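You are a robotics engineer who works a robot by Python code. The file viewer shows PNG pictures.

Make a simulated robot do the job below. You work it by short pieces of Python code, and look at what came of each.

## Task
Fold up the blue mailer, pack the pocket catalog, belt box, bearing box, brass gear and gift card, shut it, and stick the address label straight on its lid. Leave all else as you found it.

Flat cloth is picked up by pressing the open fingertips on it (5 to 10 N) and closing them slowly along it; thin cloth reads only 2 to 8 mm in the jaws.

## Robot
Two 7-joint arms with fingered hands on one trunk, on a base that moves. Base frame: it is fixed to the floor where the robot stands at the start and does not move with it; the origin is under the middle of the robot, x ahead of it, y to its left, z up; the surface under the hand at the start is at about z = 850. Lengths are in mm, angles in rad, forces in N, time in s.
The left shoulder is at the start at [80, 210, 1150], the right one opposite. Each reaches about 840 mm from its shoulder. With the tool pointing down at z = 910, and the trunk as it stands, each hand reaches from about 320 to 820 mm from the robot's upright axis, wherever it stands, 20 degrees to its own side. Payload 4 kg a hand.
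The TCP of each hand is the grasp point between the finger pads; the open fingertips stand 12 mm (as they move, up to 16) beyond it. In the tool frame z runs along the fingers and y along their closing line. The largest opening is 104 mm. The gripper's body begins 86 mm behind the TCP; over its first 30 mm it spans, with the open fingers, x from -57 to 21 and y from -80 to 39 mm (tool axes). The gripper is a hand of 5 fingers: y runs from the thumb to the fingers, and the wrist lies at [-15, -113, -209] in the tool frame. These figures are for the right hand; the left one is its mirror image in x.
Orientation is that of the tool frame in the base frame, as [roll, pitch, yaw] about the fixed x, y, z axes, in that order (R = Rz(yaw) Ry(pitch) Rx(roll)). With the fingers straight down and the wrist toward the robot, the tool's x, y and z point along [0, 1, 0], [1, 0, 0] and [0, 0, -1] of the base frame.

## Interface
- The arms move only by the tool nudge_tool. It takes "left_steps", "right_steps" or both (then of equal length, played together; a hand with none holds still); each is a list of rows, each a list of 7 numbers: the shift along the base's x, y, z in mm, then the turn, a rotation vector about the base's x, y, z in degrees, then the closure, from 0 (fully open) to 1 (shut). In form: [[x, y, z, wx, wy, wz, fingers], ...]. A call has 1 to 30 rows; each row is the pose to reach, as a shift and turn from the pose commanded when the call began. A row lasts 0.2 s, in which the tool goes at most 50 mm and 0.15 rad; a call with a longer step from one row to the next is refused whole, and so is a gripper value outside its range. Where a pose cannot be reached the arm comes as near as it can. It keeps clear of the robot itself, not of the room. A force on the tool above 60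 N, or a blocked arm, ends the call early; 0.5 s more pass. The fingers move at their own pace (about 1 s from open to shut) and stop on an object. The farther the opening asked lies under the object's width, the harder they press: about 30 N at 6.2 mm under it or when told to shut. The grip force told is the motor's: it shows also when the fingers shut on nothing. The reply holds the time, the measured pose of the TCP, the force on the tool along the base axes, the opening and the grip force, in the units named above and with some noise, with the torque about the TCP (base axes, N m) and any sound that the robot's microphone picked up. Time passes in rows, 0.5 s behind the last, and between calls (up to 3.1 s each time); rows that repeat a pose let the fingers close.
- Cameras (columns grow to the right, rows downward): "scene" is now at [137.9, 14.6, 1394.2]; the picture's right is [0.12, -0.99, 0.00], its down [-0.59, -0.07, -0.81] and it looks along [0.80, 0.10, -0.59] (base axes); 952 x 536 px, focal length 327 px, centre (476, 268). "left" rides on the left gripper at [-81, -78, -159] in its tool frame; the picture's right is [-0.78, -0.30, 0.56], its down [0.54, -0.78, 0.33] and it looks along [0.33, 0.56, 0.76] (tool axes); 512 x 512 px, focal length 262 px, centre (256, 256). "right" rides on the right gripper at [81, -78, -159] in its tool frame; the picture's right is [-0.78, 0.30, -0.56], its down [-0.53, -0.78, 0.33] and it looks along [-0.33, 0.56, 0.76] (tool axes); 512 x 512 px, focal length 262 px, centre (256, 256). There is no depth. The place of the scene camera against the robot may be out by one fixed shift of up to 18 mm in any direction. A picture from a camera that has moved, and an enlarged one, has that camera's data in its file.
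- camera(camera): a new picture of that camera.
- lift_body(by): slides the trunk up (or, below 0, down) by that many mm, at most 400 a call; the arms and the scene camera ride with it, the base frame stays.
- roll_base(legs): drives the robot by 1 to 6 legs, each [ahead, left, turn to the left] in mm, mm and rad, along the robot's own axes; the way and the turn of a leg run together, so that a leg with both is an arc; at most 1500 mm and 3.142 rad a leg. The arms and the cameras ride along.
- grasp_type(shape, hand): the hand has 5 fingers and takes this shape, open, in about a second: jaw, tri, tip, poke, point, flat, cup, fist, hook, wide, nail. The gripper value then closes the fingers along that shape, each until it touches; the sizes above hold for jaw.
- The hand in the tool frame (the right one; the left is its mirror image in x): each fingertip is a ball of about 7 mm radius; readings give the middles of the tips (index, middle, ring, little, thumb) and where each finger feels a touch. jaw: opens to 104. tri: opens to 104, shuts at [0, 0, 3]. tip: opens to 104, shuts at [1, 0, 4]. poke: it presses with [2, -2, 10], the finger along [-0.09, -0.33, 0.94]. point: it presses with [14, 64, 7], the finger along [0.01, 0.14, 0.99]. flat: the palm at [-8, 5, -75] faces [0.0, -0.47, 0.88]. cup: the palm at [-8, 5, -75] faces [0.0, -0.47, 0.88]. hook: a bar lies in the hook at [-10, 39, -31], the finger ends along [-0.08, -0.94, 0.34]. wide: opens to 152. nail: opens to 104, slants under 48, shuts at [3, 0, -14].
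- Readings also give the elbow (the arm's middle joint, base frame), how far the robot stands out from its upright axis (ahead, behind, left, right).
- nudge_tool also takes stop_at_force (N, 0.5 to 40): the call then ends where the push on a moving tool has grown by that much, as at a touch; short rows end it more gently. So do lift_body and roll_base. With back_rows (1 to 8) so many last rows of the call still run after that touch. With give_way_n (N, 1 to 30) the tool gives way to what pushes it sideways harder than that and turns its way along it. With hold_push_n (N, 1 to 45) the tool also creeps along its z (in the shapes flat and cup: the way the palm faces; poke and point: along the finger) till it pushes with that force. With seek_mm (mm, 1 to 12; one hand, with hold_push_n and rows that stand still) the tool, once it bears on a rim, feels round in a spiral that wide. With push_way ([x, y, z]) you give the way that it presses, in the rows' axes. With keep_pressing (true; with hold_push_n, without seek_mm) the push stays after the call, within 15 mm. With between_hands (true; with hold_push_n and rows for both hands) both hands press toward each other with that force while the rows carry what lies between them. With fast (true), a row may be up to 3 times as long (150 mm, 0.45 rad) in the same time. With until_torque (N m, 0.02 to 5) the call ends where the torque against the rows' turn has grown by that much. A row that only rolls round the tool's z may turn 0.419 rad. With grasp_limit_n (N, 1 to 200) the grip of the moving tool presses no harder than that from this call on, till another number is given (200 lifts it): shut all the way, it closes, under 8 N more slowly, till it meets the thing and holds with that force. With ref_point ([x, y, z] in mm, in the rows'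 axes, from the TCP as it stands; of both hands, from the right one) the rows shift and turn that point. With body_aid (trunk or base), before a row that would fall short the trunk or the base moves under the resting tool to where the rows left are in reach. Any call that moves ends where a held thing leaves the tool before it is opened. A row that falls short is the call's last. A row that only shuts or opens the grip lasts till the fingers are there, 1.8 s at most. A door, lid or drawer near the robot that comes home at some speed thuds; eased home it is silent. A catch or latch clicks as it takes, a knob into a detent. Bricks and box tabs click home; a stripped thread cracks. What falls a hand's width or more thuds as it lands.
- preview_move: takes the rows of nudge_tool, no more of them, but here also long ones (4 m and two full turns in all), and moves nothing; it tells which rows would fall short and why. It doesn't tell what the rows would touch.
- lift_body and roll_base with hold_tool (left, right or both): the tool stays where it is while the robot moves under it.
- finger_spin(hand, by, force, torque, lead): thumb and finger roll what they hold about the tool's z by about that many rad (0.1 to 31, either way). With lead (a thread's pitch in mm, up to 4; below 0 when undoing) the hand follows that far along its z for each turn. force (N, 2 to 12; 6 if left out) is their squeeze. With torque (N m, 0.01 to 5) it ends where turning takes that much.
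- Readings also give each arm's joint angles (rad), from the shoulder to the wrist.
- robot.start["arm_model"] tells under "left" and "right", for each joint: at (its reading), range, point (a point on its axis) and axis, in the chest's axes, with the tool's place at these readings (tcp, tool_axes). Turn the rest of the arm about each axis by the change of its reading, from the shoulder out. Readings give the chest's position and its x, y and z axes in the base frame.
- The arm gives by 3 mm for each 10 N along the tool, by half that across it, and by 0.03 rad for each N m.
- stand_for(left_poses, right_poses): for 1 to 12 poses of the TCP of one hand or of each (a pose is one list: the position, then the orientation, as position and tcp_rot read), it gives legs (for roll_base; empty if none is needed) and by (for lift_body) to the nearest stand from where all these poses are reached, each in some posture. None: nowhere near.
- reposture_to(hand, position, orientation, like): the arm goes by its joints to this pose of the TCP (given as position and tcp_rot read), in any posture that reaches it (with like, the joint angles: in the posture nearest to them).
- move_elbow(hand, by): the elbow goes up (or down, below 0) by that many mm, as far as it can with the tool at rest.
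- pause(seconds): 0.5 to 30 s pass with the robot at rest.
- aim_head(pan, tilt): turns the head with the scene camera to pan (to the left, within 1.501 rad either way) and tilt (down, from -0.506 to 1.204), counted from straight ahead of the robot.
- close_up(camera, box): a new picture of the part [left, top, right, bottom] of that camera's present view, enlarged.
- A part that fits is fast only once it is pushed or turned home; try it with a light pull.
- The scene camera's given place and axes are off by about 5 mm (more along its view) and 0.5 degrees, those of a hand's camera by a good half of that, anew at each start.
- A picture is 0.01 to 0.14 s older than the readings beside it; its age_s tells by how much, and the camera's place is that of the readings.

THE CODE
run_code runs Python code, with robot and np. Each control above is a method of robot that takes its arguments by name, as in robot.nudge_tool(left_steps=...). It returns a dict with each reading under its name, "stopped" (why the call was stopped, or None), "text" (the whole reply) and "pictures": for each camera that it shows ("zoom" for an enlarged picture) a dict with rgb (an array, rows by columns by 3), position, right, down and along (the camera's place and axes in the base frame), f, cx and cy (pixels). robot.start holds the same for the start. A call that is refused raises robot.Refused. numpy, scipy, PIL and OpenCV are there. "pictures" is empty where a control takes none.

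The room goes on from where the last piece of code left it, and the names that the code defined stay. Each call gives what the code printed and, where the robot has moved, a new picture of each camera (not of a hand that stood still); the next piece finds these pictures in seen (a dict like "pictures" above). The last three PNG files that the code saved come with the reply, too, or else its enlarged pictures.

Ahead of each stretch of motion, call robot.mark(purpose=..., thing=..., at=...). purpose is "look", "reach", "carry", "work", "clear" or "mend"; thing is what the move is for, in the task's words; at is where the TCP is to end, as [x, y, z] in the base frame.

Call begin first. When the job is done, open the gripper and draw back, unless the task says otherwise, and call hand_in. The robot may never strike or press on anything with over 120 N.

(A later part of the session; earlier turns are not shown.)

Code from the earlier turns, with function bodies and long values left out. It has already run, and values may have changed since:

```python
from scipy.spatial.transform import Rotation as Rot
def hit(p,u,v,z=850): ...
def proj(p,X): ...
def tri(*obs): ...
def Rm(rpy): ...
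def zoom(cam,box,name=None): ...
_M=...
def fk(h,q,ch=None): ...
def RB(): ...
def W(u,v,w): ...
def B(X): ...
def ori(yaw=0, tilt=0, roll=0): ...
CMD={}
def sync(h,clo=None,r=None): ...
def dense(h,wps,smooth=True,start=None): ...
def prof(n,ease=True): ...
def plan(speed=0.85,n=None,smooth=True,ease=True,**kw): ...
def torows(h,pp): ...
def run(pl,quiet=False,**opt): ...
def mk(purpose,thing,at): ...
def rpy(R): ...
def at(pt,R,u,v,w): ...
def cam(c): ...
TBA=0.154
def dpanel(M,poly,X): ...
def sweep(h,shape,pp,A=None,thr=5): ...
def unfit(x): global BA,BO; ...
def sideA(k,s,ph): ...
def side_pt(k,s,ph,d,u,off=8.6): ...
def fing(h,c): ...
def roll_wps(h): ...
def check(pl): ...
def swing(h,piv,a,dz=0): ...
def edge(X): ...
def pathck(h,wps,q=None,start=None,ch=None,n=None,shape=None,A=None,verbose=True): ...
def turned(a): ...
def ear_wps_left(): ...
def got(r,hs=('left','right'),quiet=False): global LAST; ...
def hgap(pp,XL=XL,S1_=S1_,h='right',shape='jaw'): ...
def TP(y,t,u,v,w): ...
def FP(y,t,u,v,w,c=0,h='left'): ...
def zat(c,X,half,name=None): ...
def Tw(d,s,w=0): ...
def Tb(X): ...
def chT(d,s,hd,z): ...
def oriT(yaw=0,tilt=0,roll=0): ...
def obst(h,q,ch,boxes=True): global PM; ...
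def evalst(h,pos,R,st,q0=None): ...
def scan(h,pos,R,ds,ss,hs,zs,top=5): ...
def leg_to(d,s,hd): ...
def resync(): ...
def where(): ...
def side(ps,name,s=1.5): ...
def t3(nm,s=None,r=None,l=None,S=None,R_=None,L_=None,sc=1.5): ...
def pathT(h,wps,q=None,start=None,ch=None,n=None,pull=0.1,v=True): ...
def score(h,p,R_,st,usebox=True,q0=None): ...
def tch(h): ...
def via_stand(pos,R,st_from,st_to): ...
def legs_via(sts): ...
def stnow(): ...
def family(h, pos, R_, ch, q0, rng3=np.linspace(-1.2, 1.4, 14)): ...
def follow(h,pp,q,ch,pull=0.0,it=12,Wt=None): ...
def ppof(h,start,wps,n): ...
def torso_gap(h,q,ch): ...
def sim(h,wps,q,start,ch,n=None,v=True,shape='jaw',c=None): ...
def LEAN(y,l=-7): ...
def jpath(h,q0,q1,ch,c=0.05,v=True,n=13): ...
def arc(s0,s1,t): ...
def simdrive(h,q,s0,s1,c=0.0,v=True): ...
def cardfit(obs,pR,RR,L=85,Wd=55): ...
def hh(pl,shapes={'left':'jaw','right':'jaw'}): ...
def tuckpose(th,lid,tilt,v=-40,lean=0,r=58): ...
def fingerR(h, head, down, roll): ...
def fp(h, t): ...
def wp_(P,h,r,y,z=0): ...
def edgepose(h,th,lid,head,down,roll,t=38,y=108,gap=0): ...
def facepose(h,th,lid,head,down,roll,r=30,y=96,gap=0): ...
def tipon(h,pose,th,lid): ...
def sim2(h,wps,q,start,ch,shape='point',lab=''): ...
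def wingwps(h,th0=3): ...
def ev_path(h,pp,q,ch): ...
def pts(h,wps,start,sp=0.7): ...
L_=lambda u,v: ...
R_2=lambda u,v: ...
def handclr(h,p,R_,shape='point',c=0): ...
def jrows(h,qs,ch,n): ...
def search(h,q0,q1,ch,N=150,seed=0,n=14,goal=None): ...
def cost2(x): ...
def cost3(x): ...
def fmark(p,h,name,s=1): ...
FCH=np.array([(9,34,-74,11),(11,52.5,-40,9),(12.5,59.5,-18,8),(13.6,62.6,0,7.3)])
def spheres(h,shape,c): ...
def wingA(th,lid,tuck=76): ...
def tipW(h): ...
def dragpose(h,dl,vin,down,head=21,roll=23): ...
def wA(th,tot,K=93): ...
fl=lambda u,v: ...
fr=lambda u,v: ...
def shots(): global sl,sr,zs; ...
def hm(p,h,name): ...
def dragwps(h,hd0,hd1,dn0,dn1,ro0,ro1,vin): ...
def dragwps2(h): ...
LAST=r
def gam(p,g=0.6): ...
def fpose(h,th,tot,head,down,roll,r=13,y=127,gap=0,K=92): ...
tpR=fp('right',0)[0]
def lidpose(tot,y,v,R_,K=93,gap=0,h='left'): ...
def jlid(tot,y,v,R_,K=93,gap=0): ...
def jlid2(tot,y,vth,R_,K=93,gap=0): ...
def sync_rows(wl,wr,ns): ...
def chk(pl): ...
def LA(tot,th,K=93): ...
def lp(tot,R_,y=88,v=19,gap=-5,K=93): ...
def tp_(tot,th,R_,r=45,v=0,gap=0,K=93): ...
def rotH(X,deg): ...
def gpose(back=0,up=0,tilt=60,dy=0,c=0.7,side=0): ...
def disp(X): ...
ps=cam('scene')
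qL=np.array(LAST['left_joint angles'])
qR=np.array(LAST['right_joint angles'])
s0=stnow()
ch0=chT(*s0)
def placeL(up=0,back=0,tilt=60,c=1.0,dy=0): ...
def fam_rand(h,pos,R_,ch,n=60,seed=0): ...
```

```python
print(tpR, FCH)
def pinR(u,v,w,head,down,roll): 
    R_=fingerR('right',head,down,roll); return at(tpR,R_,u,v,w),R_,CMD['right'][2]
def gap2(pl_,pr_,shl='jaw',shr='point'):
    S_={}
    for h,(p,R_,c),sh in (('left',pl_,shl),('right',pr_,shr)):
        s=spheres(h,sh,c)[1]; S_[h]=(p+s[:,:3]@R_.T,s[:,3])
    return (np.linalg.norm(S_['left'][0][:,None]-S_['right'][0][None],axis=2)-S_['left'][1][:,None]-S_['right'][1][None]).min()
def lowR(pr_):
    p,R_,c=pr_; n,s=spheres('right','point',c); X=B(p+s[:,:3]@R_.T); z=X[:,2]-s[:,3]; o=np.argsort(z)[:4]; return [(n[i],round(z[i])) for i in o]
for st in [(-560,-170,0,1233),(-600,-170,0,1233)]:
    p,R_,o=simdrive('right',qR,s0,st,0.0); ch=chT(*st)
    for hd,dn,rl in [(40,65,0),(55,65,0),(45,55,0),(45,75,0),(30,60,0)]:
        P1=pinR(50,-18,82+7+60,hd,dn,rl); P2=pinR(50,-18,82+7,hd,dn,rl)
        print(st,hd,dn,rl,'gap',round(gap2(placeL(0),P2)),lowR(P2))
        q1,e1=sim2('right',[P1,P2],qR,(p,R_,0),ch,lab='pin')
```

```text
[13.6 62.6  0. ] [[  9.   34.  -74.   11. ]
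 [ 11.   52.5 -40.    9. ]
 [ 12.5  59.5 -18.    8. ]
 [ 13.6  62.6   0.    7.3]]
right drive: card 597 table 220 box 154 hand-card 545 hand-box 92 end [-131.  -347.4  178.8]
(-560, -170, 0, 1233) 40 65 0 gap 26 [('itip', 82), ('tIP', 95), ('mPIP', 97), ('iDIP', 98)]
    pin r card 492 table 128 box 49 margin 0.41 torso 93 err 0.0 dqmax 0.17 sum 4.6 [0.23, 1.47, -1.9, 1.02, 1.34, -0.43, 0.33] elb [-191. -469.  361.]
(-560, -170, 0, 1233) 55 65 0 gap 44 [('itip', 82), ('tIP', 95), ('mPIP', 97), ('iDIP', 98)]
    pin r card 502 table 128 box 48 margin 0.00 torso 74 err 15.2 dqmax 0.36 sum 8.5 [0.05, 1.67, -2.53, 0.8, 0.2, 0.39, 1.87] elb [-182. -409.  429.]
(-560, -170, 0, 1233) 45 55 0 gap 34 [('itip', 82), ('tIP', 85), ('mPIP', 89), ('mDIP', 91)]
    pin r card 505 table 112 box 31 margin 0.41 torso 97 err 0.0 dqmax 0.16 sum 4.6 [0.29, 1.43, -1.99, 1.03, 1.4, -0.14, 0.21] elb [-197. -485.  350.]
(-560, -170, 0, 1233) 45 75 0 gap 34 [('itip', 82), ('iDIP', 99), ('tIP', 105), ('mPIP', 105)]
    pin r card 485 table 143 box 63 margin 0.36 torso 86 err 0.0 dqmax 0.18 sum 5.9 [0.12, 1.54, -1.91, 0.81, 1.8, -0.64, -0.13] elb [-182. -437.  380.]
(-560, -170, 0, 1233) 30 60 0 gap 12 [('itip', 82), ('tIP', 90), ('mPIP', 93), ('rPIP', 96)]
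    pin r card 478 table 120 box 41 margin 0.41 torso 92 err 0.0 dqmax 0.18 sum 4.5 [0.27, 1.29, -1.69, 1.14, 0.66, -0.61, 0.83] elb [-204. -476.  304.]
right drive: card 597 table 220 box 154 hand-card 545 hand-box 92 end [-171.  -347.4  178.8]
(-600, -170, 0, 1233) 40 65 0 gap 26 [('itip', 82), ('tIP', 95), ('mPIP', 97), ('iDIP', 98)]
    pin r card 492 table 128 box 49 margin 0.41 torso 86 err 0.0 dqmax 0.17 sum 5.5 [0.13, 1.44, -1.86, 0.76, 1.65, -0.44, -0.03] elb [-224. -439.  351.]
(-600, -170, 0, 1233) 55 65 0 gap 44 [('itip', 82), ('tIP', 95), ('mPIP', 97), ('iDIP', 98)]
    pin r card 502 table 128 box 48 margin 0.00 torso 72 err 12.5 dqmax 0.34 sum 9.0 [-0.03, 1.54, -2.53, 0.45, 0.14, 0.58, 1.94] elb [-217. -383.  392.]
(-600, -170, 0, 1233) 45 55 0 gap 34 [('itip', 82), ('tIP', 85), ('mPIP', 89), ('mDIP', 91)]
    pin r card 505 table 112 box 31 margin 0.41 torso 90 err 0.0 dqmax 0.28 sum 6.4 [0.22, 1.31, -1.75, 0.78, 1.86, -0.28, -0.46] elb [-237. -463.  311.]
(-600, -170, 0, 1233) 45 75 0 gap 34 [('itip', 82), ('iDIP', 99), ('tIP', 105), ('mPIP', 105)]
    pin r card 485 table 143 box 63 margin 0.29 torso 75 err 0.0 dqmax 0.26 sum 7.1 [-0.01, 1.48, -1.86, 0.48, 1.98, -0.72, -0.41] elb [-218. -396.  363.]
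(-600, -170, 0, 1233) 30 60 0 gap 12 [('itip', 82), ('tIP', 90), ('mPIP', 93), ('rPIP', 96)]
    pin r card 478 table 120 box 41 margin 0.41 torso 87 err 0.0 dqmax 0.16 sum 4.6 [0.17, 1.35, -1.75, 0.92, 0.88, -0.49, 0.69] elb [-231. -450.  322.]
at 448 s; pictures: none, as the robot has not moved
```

```python
print([Tb(hit(ps,u,v,0)).round() for u,v in [(636,405),(690,534)]])
st=(-560,-140,0,1233); ch=chT(*st)
q1,e1=sim2('left',[gpose(back=40,up=100,dy=4,c=1)],qL,CMD['left'],ch0,lab='lift')
p,R_,c=placeL(70)
for o in family('left',p,R_,ch,np.array([0.07,0.2,-0.55,1.5,1.45,0.53,-1.33]),np.linspace(-1.6,0.2,10)):
    q=o[0]; print(q.round(2).tolist(),'torso %.0f'%torso_gap('left',q,ch),'elb',Tb(o[2][3]).round(),'now: ',np.round(obst('left',q,ch0)),Tb(fk('left',q,ch0)[0]).round())
    jpath('left',q1,q,ch0,1.0)
```

```text
[array([ 192., -758., -850.]), array([-228., -824., -850.])]
    lift l card 66 table 60 box 61 margin 0.93 torso 29 err 0.0 dqmax 0.16 sum 1.8 [0.02, 0.56, 0.34, 1.2, 0.47, -0.05, -0.65] elb [-30. 135. 119.]
[0.47, 0.77, -1.6, 1.57, 2.2, 1.14, -1.49] torso 78 elb [-300.  181.  168.] now:  [101. 106.  29.] [358. -38. 171.]
  joint path: card 66 table 61 box 29 hand-card 124 hand-box 88 low 152 torso 29 tilt -89 [[477.0, 292.0, 180.0], [481.0, 180.0, 323.0], [449.0, 78.0, 369.0], [414.0, -1.0, 314.0], [358.0, -38.0, 171.0]]
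[0.45, 0.58, -1.4, 1.57, 2.07, 0.99, -1.61] torso 64 elb [-339.  157.  132.] now:  [128.  74.  29.] [358. -38. 171.]
  joint path: card 66 table 61 box 29 hand-card 124 hand-box 88 low 152 torso 29 tilt -84 [[477.0, 292.0, 180.0], [478.0, 196.0, 289.0], [452.0, 103.0, 323.0], [416.0, 24.0, 281.0], [358.0, -38.0, 171.0]]
[0.38, 0.45, -1.2, 1.57, 1.98, 0.87, -1.68] torso 51 elb [-368.  132.  111.] now:  [156.  66.  29.] [358. -38. 171.]
  joint path: card 66 table 60 box 29 hand-card 124 hand-box 88 low 152 torso 29 tilt -80 [[477.0, 292.0, 180.0], [476.0, 204.0, 263.0], [451.0, 117.0, 289.0], [415.0, 37.0, 256.0], [358.0, -38.0, 171.0]]
[0.26, 0.37, -1.0, 1.57, 1.91, 0.78, -1.73] torso 41 elb [-387.  110.  100.] now:  [179.  68.  24.] [358. -38. 171.]
  joint path: card 66 table 59 box 24 hand-card 124 hand-box 88 low 152 torso 29 tilt -77 [[477.0, 292.0, 180.0], [473.0, 207.0, 246.0], [450.0, 123.0, 265.0], [414.0, 43.0, 239.0], [358.0, -38.0, 171.0]]
[0.13, 0.31, -0.8, 1.57, 1.86, 0.71, -1.76] torso 34 elb [-401.   93.   94.] now:  [198.  69.  20.] [358. -38. 171.]
  joint path: card 66 table 58 box 20 hand-card 124 hand-box 88 low 152 torso 29 tilt -75 [[477.0, 292.0, 180.0], [472.0, 208.0, 233.0], [448.0, 124.0, 249.0], [412.0, 44.0, 227.0], [358.0, -38.0, 171.0]]
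[-0.02, 0.27, -0.6, 1.57, 1.83, 0.65, -1.79] torso 28 elb [-412.   79.   90.] now:  [213.  71.  18.] [358. -38. 171.]
  joint path: card 66 table 58 box 18 hand-card 124 hand-box 88 low 152 torso 27 tilt -74 [[477.0, 292.0, 180.0], [470.0, 206.0, 224.0], [447.0, 123.0, 238.0], [411.0, 44.0, 219.0], [358.0, -38.0, 171.0]]
[-0.18, 0.25, -0.4, 1.57, 1.8, 0.61, -1.81] torso 22 elb [-420.   66.   88.] now:  [226.  73.  17.] [358. -38. 171.]
  joint path: card 66 table 59 box 17 hand-card 124 hand-box 88 low 152 torso 22 tilt -72 [[477.0, 292.0, 180.0], [470.0, 203.0, 217.0], [446.0, 120.0, 229.0], [410.0, 42.0, 213.0], [358.0, -38.0, 171.0]]
[-0.34, 0.24, -0.2, 1.57, 1.77, 0.57, -1.82] torso 9 elb [-427.   55.   88.] now:  [239.  76.  16.] [358. -38. 171.]
  joint path: card 66 table 59 box 16 hand-card 124 hand-box 88 low 152 torso 9 tilt -71 [[477.0, 292.0, 180.0], [469.0, 200.0, 211.0], [445.0, 117.0, 222.0], [409.0, 39.0, 208.0], [358.0, -38.0, 171.0]]
[-0.51, 0.23, 0.0, 1.57, 1.74, 0.53, -1.83] torso -3 elb [-433.   44.   87.] now:  [250.  77.  16.] [358. -38. 171.]
  joint path: card 66 table 59 box 15 hand-card 124 hand-box 87 low 152 torso -3 tilt -70 [[477.0, 292.0, 180.0], [469.0, 197.0, 206.0], [444.0, 112.0, 215.0], [408.0, 36.0, 204.0], [358.0, -38.0, 171.0]]
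[-0.68, 0.24, 0.2, 1.57, 1.71, 0.49, -1.85] torso -16 elb [-439.   34.   87.] now:  [262.  79.  17.] [358. -38. 171.]
  joint path: card 66 table 59 box 14 hand-card 124 hand-box 86 low 152 torso -16 tilt -69 [[477.0, 292.0, 180.0], [469.0, 193.0, 202.0], [443.0, 108.0, 210.0], [406.0, 33.0, 199.0], [358.0, -38.0, 171.0]]
at 448 s; pictures: none, as the robot has not moved
```

```python
for yw,e in [(30,(430,150,200)),(40,(430,150,200)),(40,(440,200,190)),(30,(440,220,190)),(45,(400,100,200))]:
    print(yw,e)
    q1,e1=sim2('left',[gpose(back=35,up=85,dy=4,c=1),(Tw(*e),oriT(yw,60),1)],qL,CMD['left'],ch0,lab='lift')
    p,R_,o=simdrive('left',q1,s0,st,1.0)
    q2,e2=sim2('left',[placeL(60)],q1,(p,R_,1.0),ch,lab='over')
    q3,e3=sim2('left',[placeL(0),placeL(0,40)],q2,e2,ch,lab='down')
```

```text
30 (430, 150, 200)
    lift l card 74 table 61 box 16 margin 0.88 torso -33 err 0.0 dqmax 0.29 sum 5.3 [-0.99, 0.9, 1.41, 1.37, 0.13, 0.23, -1.02] elb [-63. -66. 194.]
left drive: card 214 table 138 box 56 hand-card 197 hand-box 111 end [126.8  80.9 200.2]
    over l card 293 table 157 box 89 margin 0.39 torso -62 err 0.0 dqmax 0.07 sum 1.5 [-1.47, 0.58, 1.42, 1.55, 0.27, 0.08, -0.84] elb [-481.  -93.  130.]
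    down l card 424 table 103 box 39 margin 0.11 torso -62 err 0.0 dqmax 0.17 sum 1.5 [-1.76, 0.42, 1.61, 1.51, 0.37, 0.27, -0.8] elb [-520.  -49.  110.]
40 (430, 150, 200)
    lift l card 74 table 61 box 19 margin 0.90 torso -28 err 0.0 dqmax 0.37 sum 5.7 [-0.97, 1.0, 1.44, 1.23, 0.16, 0.5, -1.17] elb [-49. -80. 219.]
left drive: card 229 table 138 box 57 hand-card 203 hand-box 111 end [126.8  80.9 200.2]
    over l card 302 table 149 box 88 margin 0.39 torso -62 err 0.0 dqmax 0.07 sum 2.2 [-1.47, 0.57, 1.41, 1.55, 0.33, 0.08, -0.9] elb [-481.  -92.  129.]
    down l card 424 table 103 box 39 margin 0.11 torso -62 err 0.0 dqmax 0.17 sum 1.6 [-1.76, 0.41, 1.59, 1.51, 0.44, 0.28, -0.85] elb [-519.  -44.  108.]
40 (440, 200, 190)
    lift l card 73 table 61 box 15 margin 0.95 torso -21 err 0.0 dqmax 0.37 sum 5.2 [-0.85, 0.93, 1.38, 1.22, 0.2, 0.41, -1.13] elb [-31. -53. 202.]
left drive: card 184 table 128 box 47 hand-card 157 hand-box 105 end [136.7 130.9 190.2]
    over l card 252 table 137 box 75 margin 0.40 torso -62 err 0.0 dqmax 0.08 sum 2.1 [-1.47, 0.57, 1.41, 1.55, 0.36, 0.08, -0.93] elb [-481.  -91.  129.]
    down l card 424 table 103 box 39 margin 0.10 torso -62 err 0.0 dqmax 0.17 sum 1.7 [-1.76, 0.4, 1.58, 1.51, 0.48, 0.28, -0.88] elb [-518.  -42.  107.]
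30 (440, 220, 190)
    lift l card 74 table 61 box 18 margin 0.95 torso -21 err 0.0 dqmax 0.39 sum 4.5 [-0.78, 0.78, 1.27, 1.35, 0.21, 0.12, -0.96] elb [-41. -21. 166.]
left drive: card 150 table 109 box 37 hand-card 133 hand-box 109 end [136.6 150.9 190.2]
    over l card 224 table 144 box 88 margin 0.39 torso -62 err 0.0 dqmax 0.08 sum 1.5 [-1.47, 0.57, 1.41, 1.55, 0.31, 0.08, -0.88] elb [-481.  -92.  129.]
    down l card 424 table 103 box 39 margin 0.11 torso -62 err 0.0 dqmax 0.17 sum 1.6 [-1.76, 0.41, 1.6, 1.51, 0.42, 0.28, -0.84] elb [-519.  -46.  109.]
45 (400, 100, 200)
    lift l card 74 table 61 box 16 margin 0.76 torso -38 err 0.0 dqmax 0.33 sum 6.4 [-1.1, 1.06, 1.51, 1.18, 0.16, 0.73, -1.23] elb [ -74. -104.  236.]
left drive: card 278 table 138 box 57 hand-card 247 hand-box 100 end [ 96.9  30.8 200.2]
    over l card 360 table 155 box 89 margin 0.39 torso -62 err 0.0 dqmax 0.08 sum 2.5 [-1.47, 0.57, 1.41, 1.55, 0.32, 0.08, -0.89] elb [-481.  -92.  129.]
    down l card 424 table 103 box 39 margin 0.11 torso -62 err 0.0 dqmax 0.17 sum 1.6 [-1.76, 0.41, 1.6, 1.51, 0.43, 0.28, -0.85] elb [-519.  -45.  108.]
at 448 s; pictures: none, as the robot has not moved
```

```python
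wp=[gpose(back=38,up=92,dy=2,c=1)]
pl=plan(left=wp,speed=0.5); chk(pl)
mk('carry','address label',wp[-1][0]); r=run(pl)
sl=cam('left'); sr=cam('right'); side([sl,sr],'zlr.png')
zs=zat('scene',CMD['left'][0],70,'zs.png')
```

```text
left margin 0.94 [0.17, 0.56, 0.11, 1.14, 0.49, -0.01, -0.55] torso 39 err 0.0 maxrot 0.000 maxstep 27 card 61 table 63
t 449.2 stopped:  {}
L [370.2 388.5 171.6] yaw 16 roll -0 tilt 60 F [0.1 0.2 0.9] gap 0.2 grip 10.0 elb [-145.7  248.5  118.1] q [0.18, 0.56, 0.11, 1.16, 0.47, -0.03, -0.52]
R [  70.3 -155.6  176.3] yaw 44 roll -3 tilt 24 F [ 0.2 -0.3 -0.3] gap 96.1 grip 0.1 elb [-245.  -484.7  461. ] q [1.42, 1.81, -2.0, 2.19, 0.98, -0.03, 0.49]
  touch left [[373.4, 384.1, 167.8], [366.5, 397.8, 168.3], [359.7, 412.5, 167.9], None, [370.4, 390.1, 167.7]]
at 449 s; pictures: scene, left, zlr.png, zs.png
```

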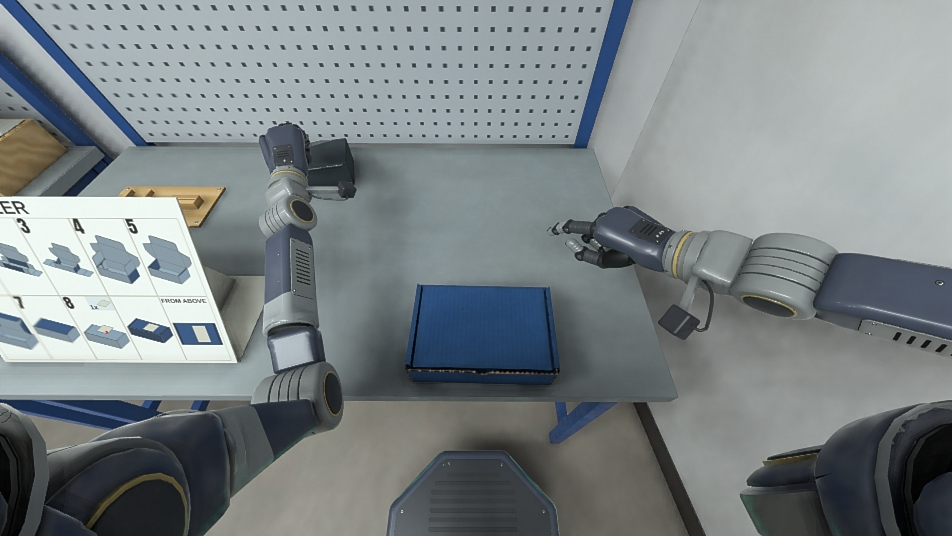

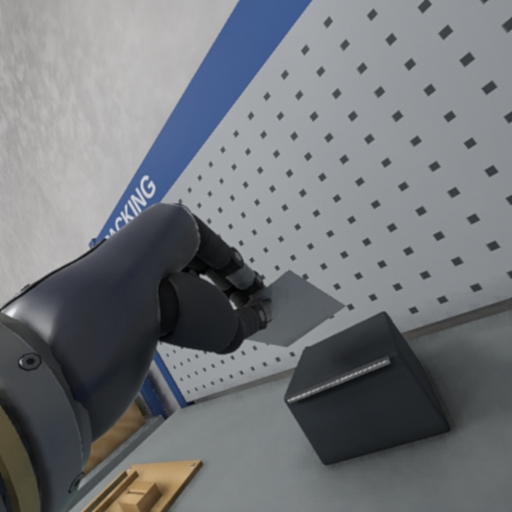

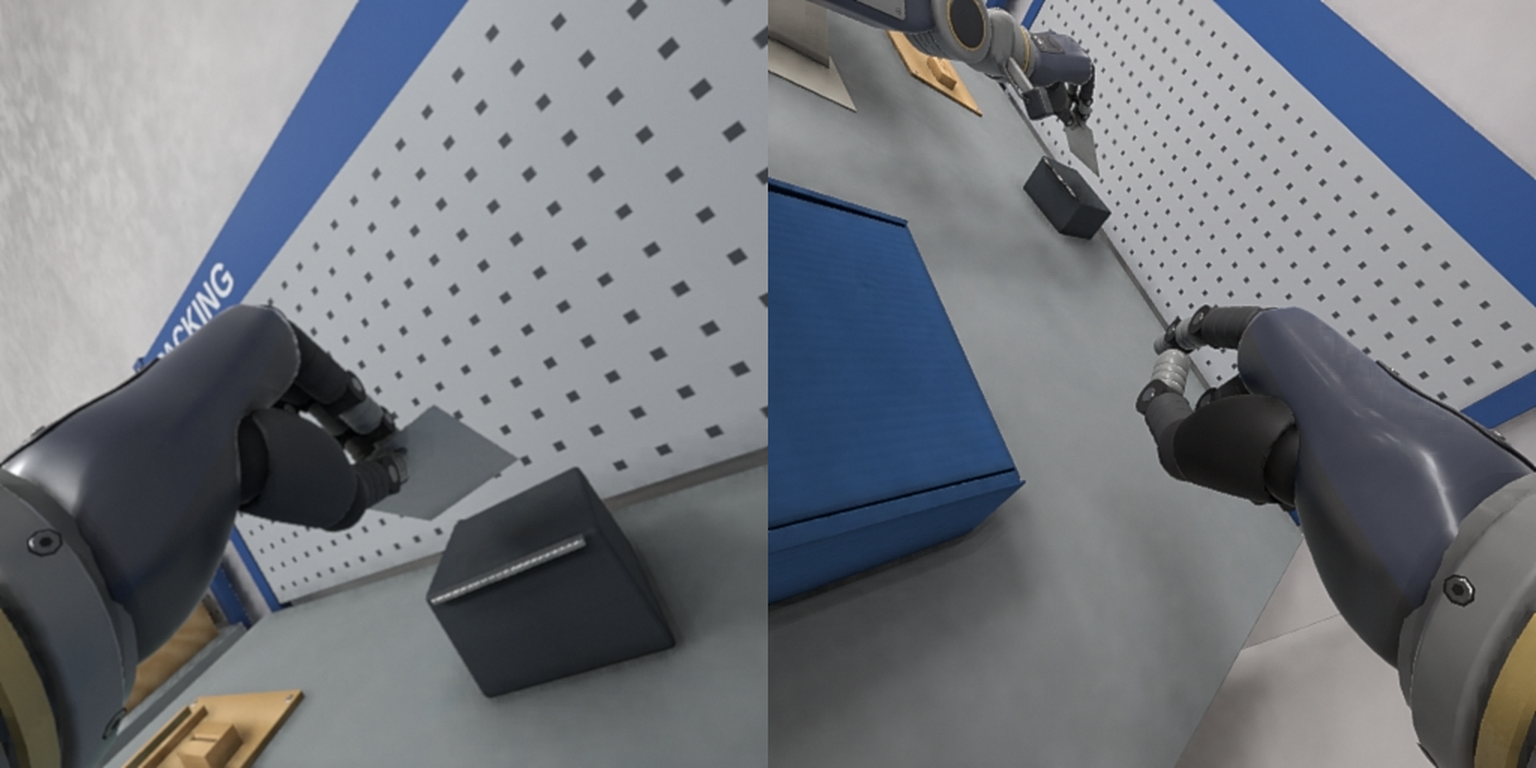

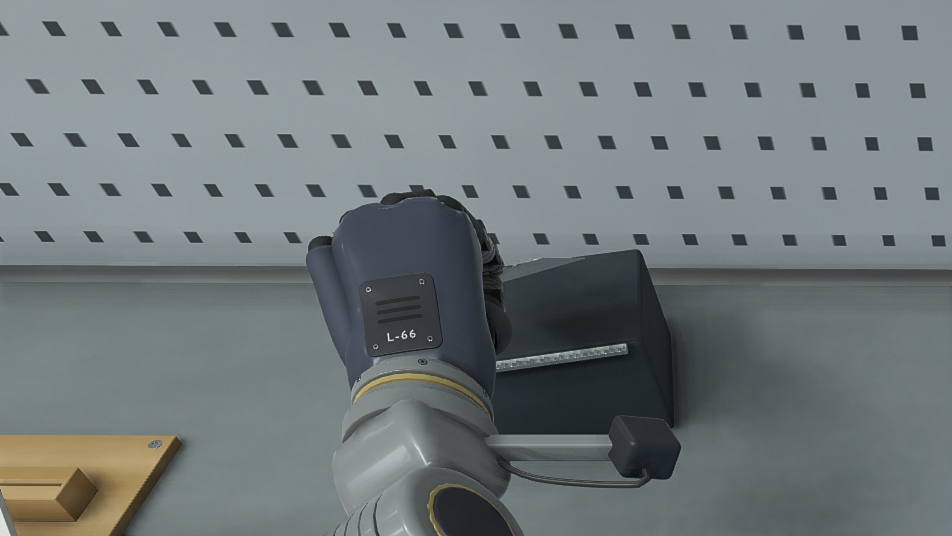

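```python
zl=zoom('left',[225,245,355,375],'zl.png'); zr=zoom('right',[165,55,245,135],'zr.png'); print(zl['rgb'].shape,zr['rgb'].shape)
zs=zoom('scene',[295,130,355,164],'zs.png')
```

```text
(512, 512, 3) (512, 512, 3)
at 449 s; pictures: zl.png, zr.png, zs.png
```

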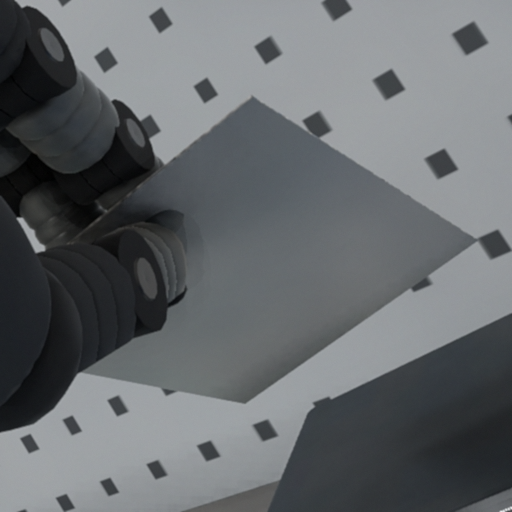

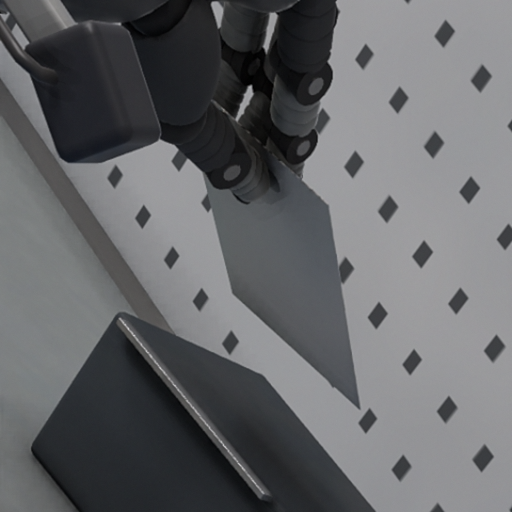

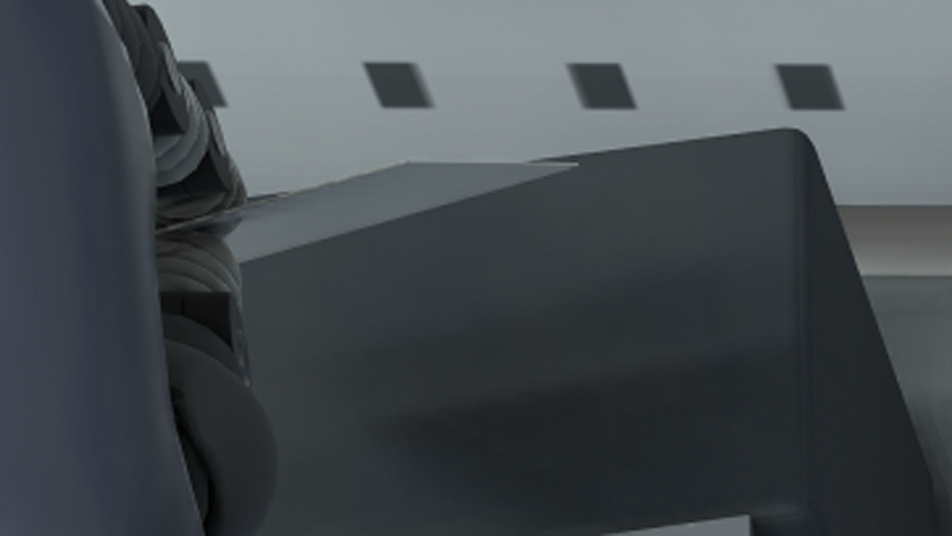

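```python
from scipy.optimize import least_squares
print(np.round(tri((zl,253,97),(zr,328,207),(zs,408,161))[1],1))
A_=tri((zl,253,97),(zr,328,207),(zs,408,161))[0]; B_=tri((zl,477,239),(zr,360,409),(zs,579,163))[0]; C_=tri((zl,246,403),(zr,233,293))[0]
print(np.linalg.norm(A_-B_),np.linalg.norm(B_-C_),Tb(A_),Tb(B_),Tb(C_))
def labc(x,Lw=76.2,Ll=114.3):
    R_=Rot.from_euler('ZYX',x[3:6],degrees=True).as_matrix()
    return np.array([x[:3]+R_@[a*Ll/2,b*Lw/2,0] for a,b in ((-1,-1),(1,-1),(1,1),(-1,1))])  # NR FR FL NL
def fitlab(pts,lines,x0):
    def res(x):
        C=labc(x); o=[]
        for p,i,u,v,wt in pts:
            z=(C[i]-p['position'])@p['along']; o+=list((proj(p,C[i])-[u,v])*z/p['f']*wt)
        for p,i,j,u,v,wt in lines:
            a,b=proj(p,C[i]),proj(p,C[j]); t=(b-a)/np.linalg.norm(b-a); z=(C[i]-p['position'])@p['along']; o.append((t[0]*(v-a[1])-t[1]*(u-a[0]))*z/p['f']*wt)
        return np.array(o)
    s=least_squares(res,x0); return s.x,s.fun
x0=np.r_[(A_+C_)/2,20,40,0]
x,f=fitlab([(zl,0,253,97,1),(zl,1,477,239,1),(zl,2,246,403,1),(zr,0,328,207,.2),(zr,1,360,409,.2),(zr,2,233,293,.2),(zs,0,408,161,.2),(zs,1,579,163,.2)],[(zl,0,3,75,240,1),(zl,2,3,80,372,1),(zr,2,3,204,175,.2)],x0)
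print(x,f.round(1)); pL=np.array(LAST['left_position']);RL=Rm(LAST['left_tcp_rot'])
LT=(labc(x)-pL)@RL; print('tool',LT.round(1)); print(Tb(labc(x)).round(1),'yawT',x[3]-np.degrees(TBA))
```

```text
[2.6 1.8 1.3]
113.8646868151758 88.76425416103821 [479.8 253.7 181.3] [573.2 276.6 120.5] [565.5 364.  107.2]
[1086.1    0.1  997.    22.6   32.4   -7.9] [ 0.2 -0.1  0.4 -0.   0.1 -0.1 -0.5 -0.7 -0.4 -0.5 -0.5 -0.5 -0.8 -0.3 -0.9 -0.3  0.2 -0.1  0.5]
tool [[-33.9   4.4 -13. ]
 [-35.8   0.6 101.2]
 [ 39.8  -8.9 102.2]
 [ 41.7  -5.1 -12. ]]
[[479.8 256.2 182.1]
 [573.5 279.2 120.9]
 [550.1 351.2 112. ]
 [456.3 328.2 173.2]] yawT 13.776800836651791
at 449 s; pictures: none, as the robot has not moved
```

```python
RLab=RL.T@Rot.from_euler('ZYX',x[3:6],degrees=True).as_matrix(); cLab=(x[:3]-pL)@RL
def handR(pitch=32,yaw=0,roll=0): return RB()@Rot.from_euler('ZYX',[yaw,pitch,roll],degrees=True).as_matrix()@RLab.T
Rp=handR(); print(np.round(RB().T@Rp,3))
# pinch point on the label (thumb contact) and where it must end
PIN=np.array([0,-1.8,2.0]); pl_=RLab.T@(PIN-cLab); print('pinch in label',pl_)
UL,VL=-1.5,-18
def placeL(up=0,back=0,c=1.0,R_=None):
    R_=Rp if R_ is None else R_
    return at(PIN,R_,UL+57.15-(57.15-pl_[0])*np.cos(np.radians(10))-back,VL+pl_[1],81+17+up),R_,c
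p,R_,c=placeL(); n,s_=spheres('left','jaw',1.0); X=B(p+s_[:,:3]@R_.T)
print(B(p)); print([(n[i],X[i].round().tolist(),s_[i,3]) for i in np.argsort(X[:,2]-s_[:,3])[:8]])
qL=np.array(LAST['left_joint angles']); s0=stnow(); ch0=chT(*s0); st=(-560,-140,0,s0[3]); ch=chT(*st)
p,R_,c=placeL(90)
for o in family('left',p,R_,ch,np.array([0.07,0.2,-0.55,1.5,1.45,0.53,-1.33]),np.linspace(-1.3,-0.5,5)):
    q=o[0]; print(q.round(2).tolist(),'torso %.0f'%torso_gap('left',q,ch),'elb',Tb(o[2][3]).round(),'now: ',np.round(obst('left',q,ch0)),Tb(fk('left',q,ch0)[0]).round())
    jpath('left',qL,q,ch0,1.0); simdrive('left',q,s0,st,1.0)
    q3,e3=sim2('left',[placeL(0),placeL(0,40)],q,(p,R_,c),ch,lab='down')
```

```text
[[ 0.1  0.5  0.9]
 [ 1.  -0.1  0. ]
 [ 0.1  0.9 -0.5]]
pinch in label [-42.5  -3.5  -1.4]
[-43.3 -21.7 100.5]
[('wrist', [-280.0, 5.0, 110.0], np.float64(55.0)), ('hous', [-241.0, 2.0, 114.0], np.float64(45.0)), ('cam', [-224.0, -94.0, 104.0], np.float64(27.0)), ('collar', [-196.0, -1.0, 120.0], np.float64(36.0)), ('ttip', [-45.0, -21.0, 92.0], np.float64(8.5)), ('tIP', [-69.0, -20.0, 100.0], np.float64(10.0)), ('tMP', [-103.0, -21.0, 106.0], np.float64(14.0)), ('tpr', [-85.0, -20.0, 102.0], np.float64(10.0))]
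[0.47, 0.54, -1.3, 1.64, 2.13, 0.81, -1.84] torso 61 elb [-351.  154.  124.] now:  [135.  71.  52.] [361. -41. 190.]
  joint path: card 62 table 61 box 52 hand-card 120 hand-box 103 low 157 torso 39 tilt -81 [[483.0, 291.0, 175.0], [480.0, 199.0, 265.0], [453.0, 113.0, 299.0], [417.0, 34.0, 273.0], [361.0, -41.0, 190.0]]
left drive: card 135 table 71 box 50 hand-card 351 hand-box 91 end [  58.  -110.7  190.5]
    down l card 413 table 103 box 38 margin 0.80 torso 53 err 0.0 dqmax 0.12 sum 2.0 [0.71, 0.3, -1.52, 1.53, 1.67, 0.73, -1.52] elb [-422.  142.   97.]
[0.38, 0.43, -1.1, 1.64, 2.08, 0.7, -1.94] torso 49 elb [-375.  128.  107.] now:  [161.  67.  45.] [361. -41. 190.]
  joint path: card 62 table 61 box 45 hand-card 120 hand-box 103 low 157 torso 39 tilt -77 [[483.0, 291.0, 175.0], [477.0, 204.0, 244.0], [452.0, 121.0, 271.0], [416.0, 42.0, 252.0], [361.0, -41.0, 190.0]]
left drive: card 161 table 67 box 43 hand-card 351 hand-box 91 end [  58.  -110.7  190.5]
    down l card 424 table 103 box 38 margin 0.86 torso 30 err 0.0 dqmax 0.15 sum 2.1 [0.56, 0.15, -1.22, 1.53, 1.52, 0.57, -1.53] elb [-455.  105.   86.]
[0.25, 0.35, -0.9, 1.64, 2.05, 0.62, -2.0] torso 40 elb [-391.  107.   98.] now:  [183.  69.  39.] [361. -41. 190.]
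  joint path: card 62 table 60 box 39 hand-card 120 hand-box 103 low 157 torso 39 tilt -75 [[483.0, 291.0, 175.0], [475.0, 205.0, 231.0], [450.0, 124.0, 253.0], [414.0, 44.0, 238.0], [361.0, -41.0, 190.0]]
left drive: card 183 table 69 box 38 hand-card 351 hand-box 91 end [  58.  -110.7  190.5]
    down l card 424 table 103 box 38 margin 0.89 torso 16 err 0.0 dqmax 0.17 sum 2.0 [0.36, 0.1, -0.95, 1.53, 1.45, 0.52, -1.52] elb [-465.   91.   84.]
[0.11, 0.31, -0.7, 1.64, 2.04, 0.56, -2.06] torso 32 elb [-402.   90.   93.] now:  [201.  72.  34.] [361. -41. 191.]
  joint path: card 62 table 59 box 34 hand-card 120 hand-box 103 low 157 torso 32 tilt -73 [[483.0, 291.0, 175.0], [474.0, 204.0, 221.0], [449.0, 123.0, 241.0], [413.0, 44.0, 229.0], [361.0, -41.0, 191.0]]
left drive: card 201 table 72 box 34 hand-card 351 hand-box 91 end [  58.  -110.6  190.6]
    down l card 424 table 103 box 38 margin 0.92 torso 10 err 0.0 dqmax 0.19 sum 2.0 [0.16, 0.08, -0.73, 1.53, 1.42, 0.49, -1.51] elb [-470.   84.   83.]
[-0.05, 0.28, -0.5, 1.64, 2.03, 0.52, -2.11] torso 26 elb [-411.   75.   90.] now:  [216.  73.  31.] [361. -41. 191.]
  joint path: card 62 table 59 box 31 hand-card 120 hand-box 103 low 157 torso 26 tilt -72 [[483.0, 291.0, 175.0], [474.0, 202.0, 215.0], [448.0, 121.0, 232.0], [412.0, 42.0, 223.0], [361.0, -41.0, 191.0]]
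left drive: card 216 table 73 box 31 hand-card 351 hand-box 91 end [  58.  -110.6  190.6]
    down l card 424 table 103 box 38 margin 0.93 torso 5 err 0.0 dqmax 0.20 sum 2.0 [-0.03, 0.07, -0.52, 1.53, 1.39, 0.48, -1.5] elb [-473.   79.   83.]
at 449 s; pictures: none, as the robot has not moved
```

```python
p,R_,c=placeL(90)
qc=family('left',p,R_,ch,np.array([0.38,0.43,-1.1,1.64,2.08,0.7,-1.94]),np.array([-1.15]))[0][0]
pc,Rc,_,_=fk('left',qc,ch0); print(Tb(pc),qc.round(2)); print('gap to right hand',gap2((pc,Rc,1.0),CMD['right']))
mk('carry','address label',pc)
r=got(robot.reposture_to(hand='left',position=pc.tolist(),orientation=list(map(float,rpy(Rc))),like=qc.tolist())); sync('left',1.0)
```

```text
[360.9 -41.4 190.5] [ 0.4  0.5 -1.1  1.6  2.1  0.7 -1.9]
gap to right hand 55.628402431350494
Traceback (most recent call last):
  File "code285", line 5, in <module>
    r=got(robot.reposture_to(hand='left',position=pc.tolist(),orientation=list(map(float,rpy(Rc))),like=qc.tolist())); sync('left',1.0)
          ~~~~~~~~~~~~~~~~~~^^^^^^^^^^^^^^^^^^^^^^^^^^^^^^^^^^^^^^^^^^^^^^^^^^^^^^^^^^^^^^^^^^^^^^^^^^^^^^^^^^^^^^^^
Refused: it found no way there; nothing moved
at 449 s; pictures: scene
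```

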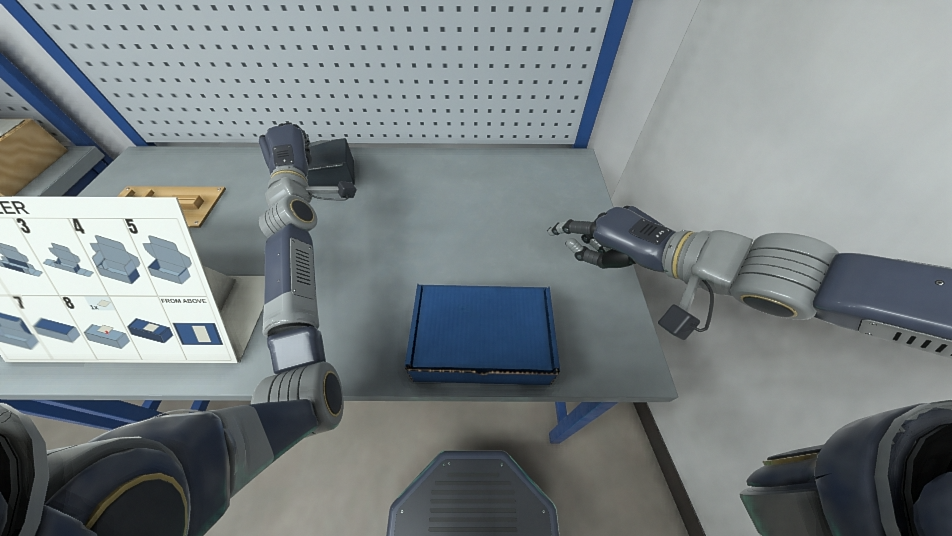

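```python
st=(-560,-160,0,s0[3]); ch=chT(*st)
p,R_,c=placeL(90); p=p+RB()@np.array([0,45,0.])
qc=family('left',p,R_,ch,np.array([0.38,0.43,-1.1,1.64,2.08,0.7,-1.94]),np.array([-1.0]))[0][0]
pc,Rc,_,_=fk('left',qc,ch0); print(Tb(pc),qc.round(2)); print('gap to right hand',gap2((pc,Rc,1.0),CMD['right']))
jpath('left',qL,qc,ch0,1.0); simdrive('left',qc,s0,st,1.0)
q3,e3=sim2('left',[placeL(50),placeL(0),placeL(0,40)],qc,(p,R_,c),ch,lab='down')
mk('carry','address label',pc)
try:
    r=got(robot.reposture_to(hand='left',position=pc.tolist(),orientation=list(map(float,rpy(Rc))),like=qc.tolist())); sync('left',1.0)
except robot.Refused as e:
    print('refused',e); pl=plan(left=[(pc,Rc,1.0)]); print(robot.preview_move(left_steps=torows('left',pl['left']))['text'])
```

```text
[361.9  23.6 190.5] [ 0.6  0.3 -1.   1.7  2.2  0.4 -2.1]
gap to right hand 119.17206552260872
  joint path: card 62 table 60 box 52 hand-card 120 hand-box 103 low 157 torso 39 tilt -72 [[483.0, 291.0, 175.0], [468.0, 235.0, 222.0], [442.0, 172.0, 238.0], [408.0, 105.0, 225.0], [362.0, 24.0, 190.0]]
left drive: card 191 table 80 box 50 hand-card 287 hand-box 91 end [ 58.9 -65.7 190.5]
    down l card 407 table 103 box 39 margin 0.73 torso 13 err 0.0 dqmax 0.19 sum 2.7 [0.51, 0.05, -1.01, 1.56, 1.38, 0.43, -1.48] elb [-480.   66.   83.]
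refused it found no way there; nothing moved
every row is in reach
left fingertips at the last pose, as now bent (base frame): [[983.0, -304.0, 1040.0], [980.0, -289.0, 1042.0], [976.0, -273.0, 1043.0], [965.0, -259.0, 1052.0], [976.0, -299.0, 1032.0]]
at 449 s; pictures: scene
```

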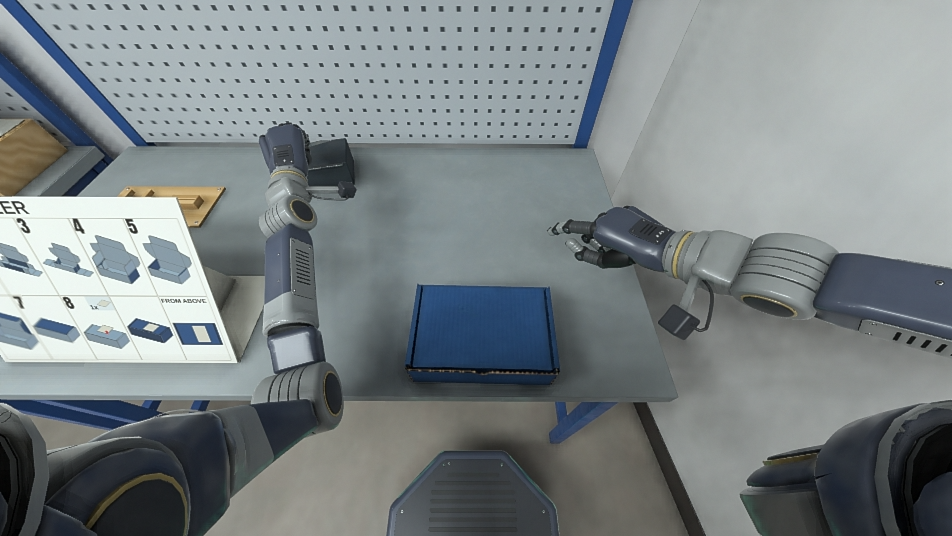

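```python
def follow2(h,pp,q,ch,gmin=5,it=10):
    lo,hi=_M[h]['rng'].T; q=np.array(q,float); Q=[]
    for p,R_,c in pp:
        for k in range(it):
            p0,Rc,P,A=fk(h,q,ch); e=np.r_[(p-p0)/300,Rot.from_matrix(R_@Rc.T).as_rotvec()]
            J=np.vstack([np.cross(A,p0-P).T/300,A.T]); dq=J.T@np.linalg.solve(J@J.T+1e-4*np.eye(6),e)
            g0=torso_gap(h,q,ch); G=np.array([(torso_gap(h,q+1e-3*np.eye(7)[i],ch)-g0)/1e-3 if i<4 else 0 for i in range(7)])
            if g0+G@dq<gmin:
                J2=np.vstack([J,G/300]); dq=J2.T@np.linalg.solve(J2@J2.T+1e-4*np.eye(7),np.r_[e,(gmin-g0)/300])
            q=np.clip(q+dq*min(1,0.3/max(np.abs(dq).max(),1e-9)),lo,hi)
            if np.abs(dq).max()<1e-3: break
        Q.append(q.copy())
    return Q
def sim3(h,wps,q,start,ch,lab='',gmin=5,v=False):
    ev,s=dense(h,wps,start=start); pp=ev(prof(int(s/0.5)+3,True)); Q=np.array(follow2(h,pp,q,ch,gmin)); lo,hi=_M[h]['rng'].T
    o=np.array([obst(h,q_,ch)+(np.minimum(q_-lo,hi-q_).min(),torso_gap(h,q_,ch)) for q_ in Q])
    err=max(np.linalg.norm(fk(h,q_,ch)[0]-p[0]) for q_,p in zip(Q,pp)); dq=np.abs(np.diff(np.vstack([q,Q]),axis=0))
    print('   ',lab,h[0],'card %.0f table %.0f box %.0f margin %.2f torso %.0f'%tuple(o.min(0)),'err %.1f'%err,'dqmax %.2f sum %.1f'%(dq.max(),dq.sum()),np.round(Q[-1],2).tolist(),'elb',Tb(fk(h,Q[-1],ch)[2][3]).round())
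    if v: print(Q.round(2))
    return Q[-1],pp[-1]
for st in [(-560,-160,0,s0[3]),(-520,-160,0,s0[3])]:
  ch=chT(*st)
  for e,yw,tl in [((380,230,190),15,60),((370,230,190),20,75),((340,200,190),20,70)]:
    print(st,e,yw,tl)
    q1,e1=sim3('left',[(Tw(*e),oriT(yw,tl),1)],qL,CMD['left'],ch0,lab='back')
    p,R_,o=simdrive('left',q1,s0,st,1.0)
    for g in (5,-25):
        q2,e2=sim3('left',[placeL(60)],q1,(p,R_,1.0),ch,lab='over %d'%g,gmin=g)
        q3,e3=sim3('left',[placeL(0),placeL(0,40)],q2,e2,ch,lab='down',gmin=g)
```

```text
(-560, -160, 0, 1232.8) (380, 230, 190) 15 60
    back l card 61 table 59 box 60 margin 0.90 torso 5 err 0.0 dqmax 0.51 sum 4.0 [-0.18, 0.22, 0.37, 1.67, -0.37, -0.19, 0.27] elb [-127.  123.   87.]
left drive: card 99 table 78 box 79 hand-card 110 hand-box 111 end [ 76.6 140.8 190. ]
    over 5 l card 242 table 161 box 89 margin 0.87 torso 5 err 0.0 dqmax 0.13 sum 2.8 [-0.38, 0.19, -0.03, 1.6, -1.29, -0.34, 1.13] elb [-442.   36.   85.]
    down l card 424 table 103 box 38 margin 1.00 torso 5 err 0.0 dqmax 0.26 sum 2.5 [-0.03, 0.03, -0.44, 1.56, -1.81, -0.4, 1.68] elb [-485.   58.   83.]
    over -25 l card 242 table 161 box 89 margin 0.87 torso -25 err 0.0 dqmax 0.09 sum 3.1 [-0.86, 0.21, 0.54, 1.6, -1.29, -0.24, 1.03] elb [-454.    7.   86.]
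    down l card 424 table 103 box 38 margin 0.86 torso -23 err 0.0 dqmax 0.35 sum 2.7 [-0.92, 0.03, 0.48, 1.56, -1.85, -0.37, 1.7] elb [-489.   50.   83.]
(-560, -160, 0, 1232.8) (370, 230, 190) 20 75
    back l card 63 table 58 box 68 margin 1.05 torso 7 err 0.0 dqmax 0.07 sum 2.1 [-0.17, 0.16, 0.29, 1.52, 0.6, 0.36, -0.7] elb [-147.  129.   84.]
left drive: card 116 table 64 box 39 hand-card 111 hand-box 64 end [ 66.6 140.8 190. ]
    over 5 l card 251 table 139 box 88 margin 0.94 torso 5 err 0.0 dqmax 0.14 sum 3.7 [-0.38, 0.19, -0.03, 1.6, 1.85, 0.34, -2.01] elb [-442.   36.   85.]
    down l card 424 table 103 box 38 margin 1.00 torso 5 err 0.0 dqmax 0.26 sum 2.5 [-0.03, 0.03, -0.44, 1.56, 1.33, 0.4, -1.46] elb [-485.   58.   83.]
    over -25 l card 251 table 139 box 88 margin 0.93 torso -14 err 0.0 dqmax 0.14 sum 3.6 [-0.7, 0.2, 0.35, 1.6, 1.84, 0.28, -2.07] elb [-450.   18.   86.]
    down l card 424 table 103 box 38 margin 1.00 torso -13 err 0.0 dqmax 0.31 sum 2.3 [-0.75, 0.03, 0.3, 1.56, 1.3, 0.38, -1.45] elb [-488.   51.   83.]
(-560, -160, 0, 1232.8) (340, 200, 190) 20 70
    back l card 63 table 59 box 58 margin 0.87 torso 6 err 0.0 dqmax 0.75 sum 4.7 [-0.18, 0.05, 0.17, 1.69, 1.19, 0.37, -1.29] elb [-178.  137.   83.]
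left drive: card 135 table 81 box 36 hand-card 131 hand-box 79 end [ 36.7 110.7 190. ]
    over 5 l card 291 table 161 box 89 margin 0.87 torso 5 err 0.0 dqmax 0.08 sum 2.1 [-0.38, 0.19, -0.03, 1.6, 1.85, 0.34, -2.01] elb [-442.   36.   85.]
    down l card 424 table 103 box 38 margin 1.00 torso 5 err 0.0 dqmax 0.26 sum 2.5 [-0.03, 0.03, -0.44, 1.56, 1.33, 0.4, -1.46] elb [-485.   58.   83.]
    over -25 l card 291 table 161 box 89 margin 0.87 torso 3 err 0.0 dqmax 0.08 sum 2.1 [-0.41, 0.19, 0.0, 1.6, 1.85, 0.33, -2.02] elb [-443.   34.   85.]
    down l card 424 table 103 box 38 margin 1.00 torso 1 err 0.0 dqmax 0.26 sum 1.9 [-0.43, 0.03, -0.03, 1.56, 1.31, 0.39, -1.45] elb [-486.   54.   83.]
(-520, -160, 0, 1232.8) (380, 230, 190) 15 60
    back l card 61 table 59 box 60 margin 0.90 torso 5 err 0.0 dqmax 0.51 sum 4.0 [-0.18, 0.22, 0.37, 1.67, -0.37, -0.19, 0.27] elb [-127.  123.   87.]
left drive: card 99 table 78 box 79 hand-card 115 hand-box 110 end [116.6 140.8 190. ]
    over 5 l card 223 table 161 box 89 margin 0.81 torso 5 err 0.0 dqmax 0.16 sum 3.7 [-0.17, 0.07, -0.31, 1.73, -1.31, -0.41, 1.15] elb [-433.   55.   83.]
    down l card 424 table 103 box 38 margin 0.54 torso 5 err 0.0 dqmax 1.20 sum 5.4 [1.22, 0.28, -2.02, 1.67, -1.52, -0.73, 1.63] elb [-422.  142.   98.]
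    over -25 l card 223 table 161 box 89 margin 0.81 torso -9 err 0.0 dqmax 0.12 sum 3.3 [-0.93, 0.08, 0.5, 1.73, -1.33, -0.35, 1.12] elb [-441.   39.   83.]
    down l card 424 table 103 box 38 margin 0.87 torso -7 err 0.0 dqmax 0.24 sum 1.9 [-0.99, -0.1, 0.42, 1.67, -1.76, -0.5, 1.65] elb [-470.   85.   87.]
(-520, -160, 0, 1232.8) (370, 230, 190) 20 75
    back l card 63 table 58 box 68 margin 1.05 torso 7 err 0.0 dqmax 0.07 sum 2.1 [-0.17, 0.16, 0.29, 1.52, 0.6, 0.36, -0.7] elb [-147.  129.   84.]
left drive: card 116 table 64 box 34 hand-card 115 hand-box 64 end [106.6 140.8 190. ]
    over 5 l card 232 table 112 box 62 margin 0.84 torso 5 err 0.0 dqmax 0.20 sum 4.4 [-0.17, 0.07, -0.31, 1.73, 1.83, 0.41, -1.99] elb [-433.   55.   83.]
    down l card 424 table 103 box 38 margin 0.54 torso 5 err 0.0 dqmax 1.20 sum 5.4 [1.23, 0.28, -2.02, 1.67, 1.62, 0.73, -1.52] elb [-423.  141.   98.]
    over -25 l card 232 table 112 box 62 margin 0.84 torso -4 err 0.0 dqmax 0.13 sum 3.6 [-0.65, 0.07, 0.19, 1.73, 1.82, 0.37, -2.01] elb [-438.   45.   83.]
    down l card 424 table 103 box 38 margin 0.88 torso -3 err 0.0 dqmax 0.24 sum 1.7 [-0.69, -0.09, 0.14, 1.67, 1.35, 0.47, -1.48] elb [-474.   76.   86.]
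(-520, -160, 0, 1232.8) (340, 200, 190) 20 70
    back l card 63 table 59 box 58 margin 0.87 torso 6 err 0.0 dqmax 0.75 sum 4.7 [-0.18, 0.05, 0.17, 1.69, 1.19, 0.37, -1.29] elb [-178.  137.   83.]
left drive: card 135 table 81 box 32 hand-card 133 hand-box 78 end [ 76.7 110.7 190. ]
    over 5 l card 272 table 149 box 89 margin 0.82 torso 5 err 0.0 dqmax 0.20 sum 2.4 [-0.16, 0.07, -0.31, 1.73, 1.83, 0.41, -1.99] elb [-433.   55.   83.]
    down l card 424 table 103 box 38 margin 0.54 torso 5 err 0.0 dqmax 1.20 sum 5.4 [1.23, 0.28, -2.02, 1.67, 1.62, 0.73, -1.52] elb [-423.  141.   98.]
    over -25 l card 272 table 149 box 89 margin 0.82 torso 0 err 0.0 dqmax 0.08 sum 2.0 [-0.42, 0.07, -0.04, 1.73, 1.82, 0.39, -2.0] elb [-435.   50.   83.]
    down l card 424 table 103 box 38 margin 0.88 torso -6 err 0.0 dqmax 0.23 sum 1.6 [-0.45, -0.09, -0.08, 1.67, 1.32, 0.45, -1.46] elb [-478.   70.   86.]
at 449 s; pictures: none, as the robot has not moved
```

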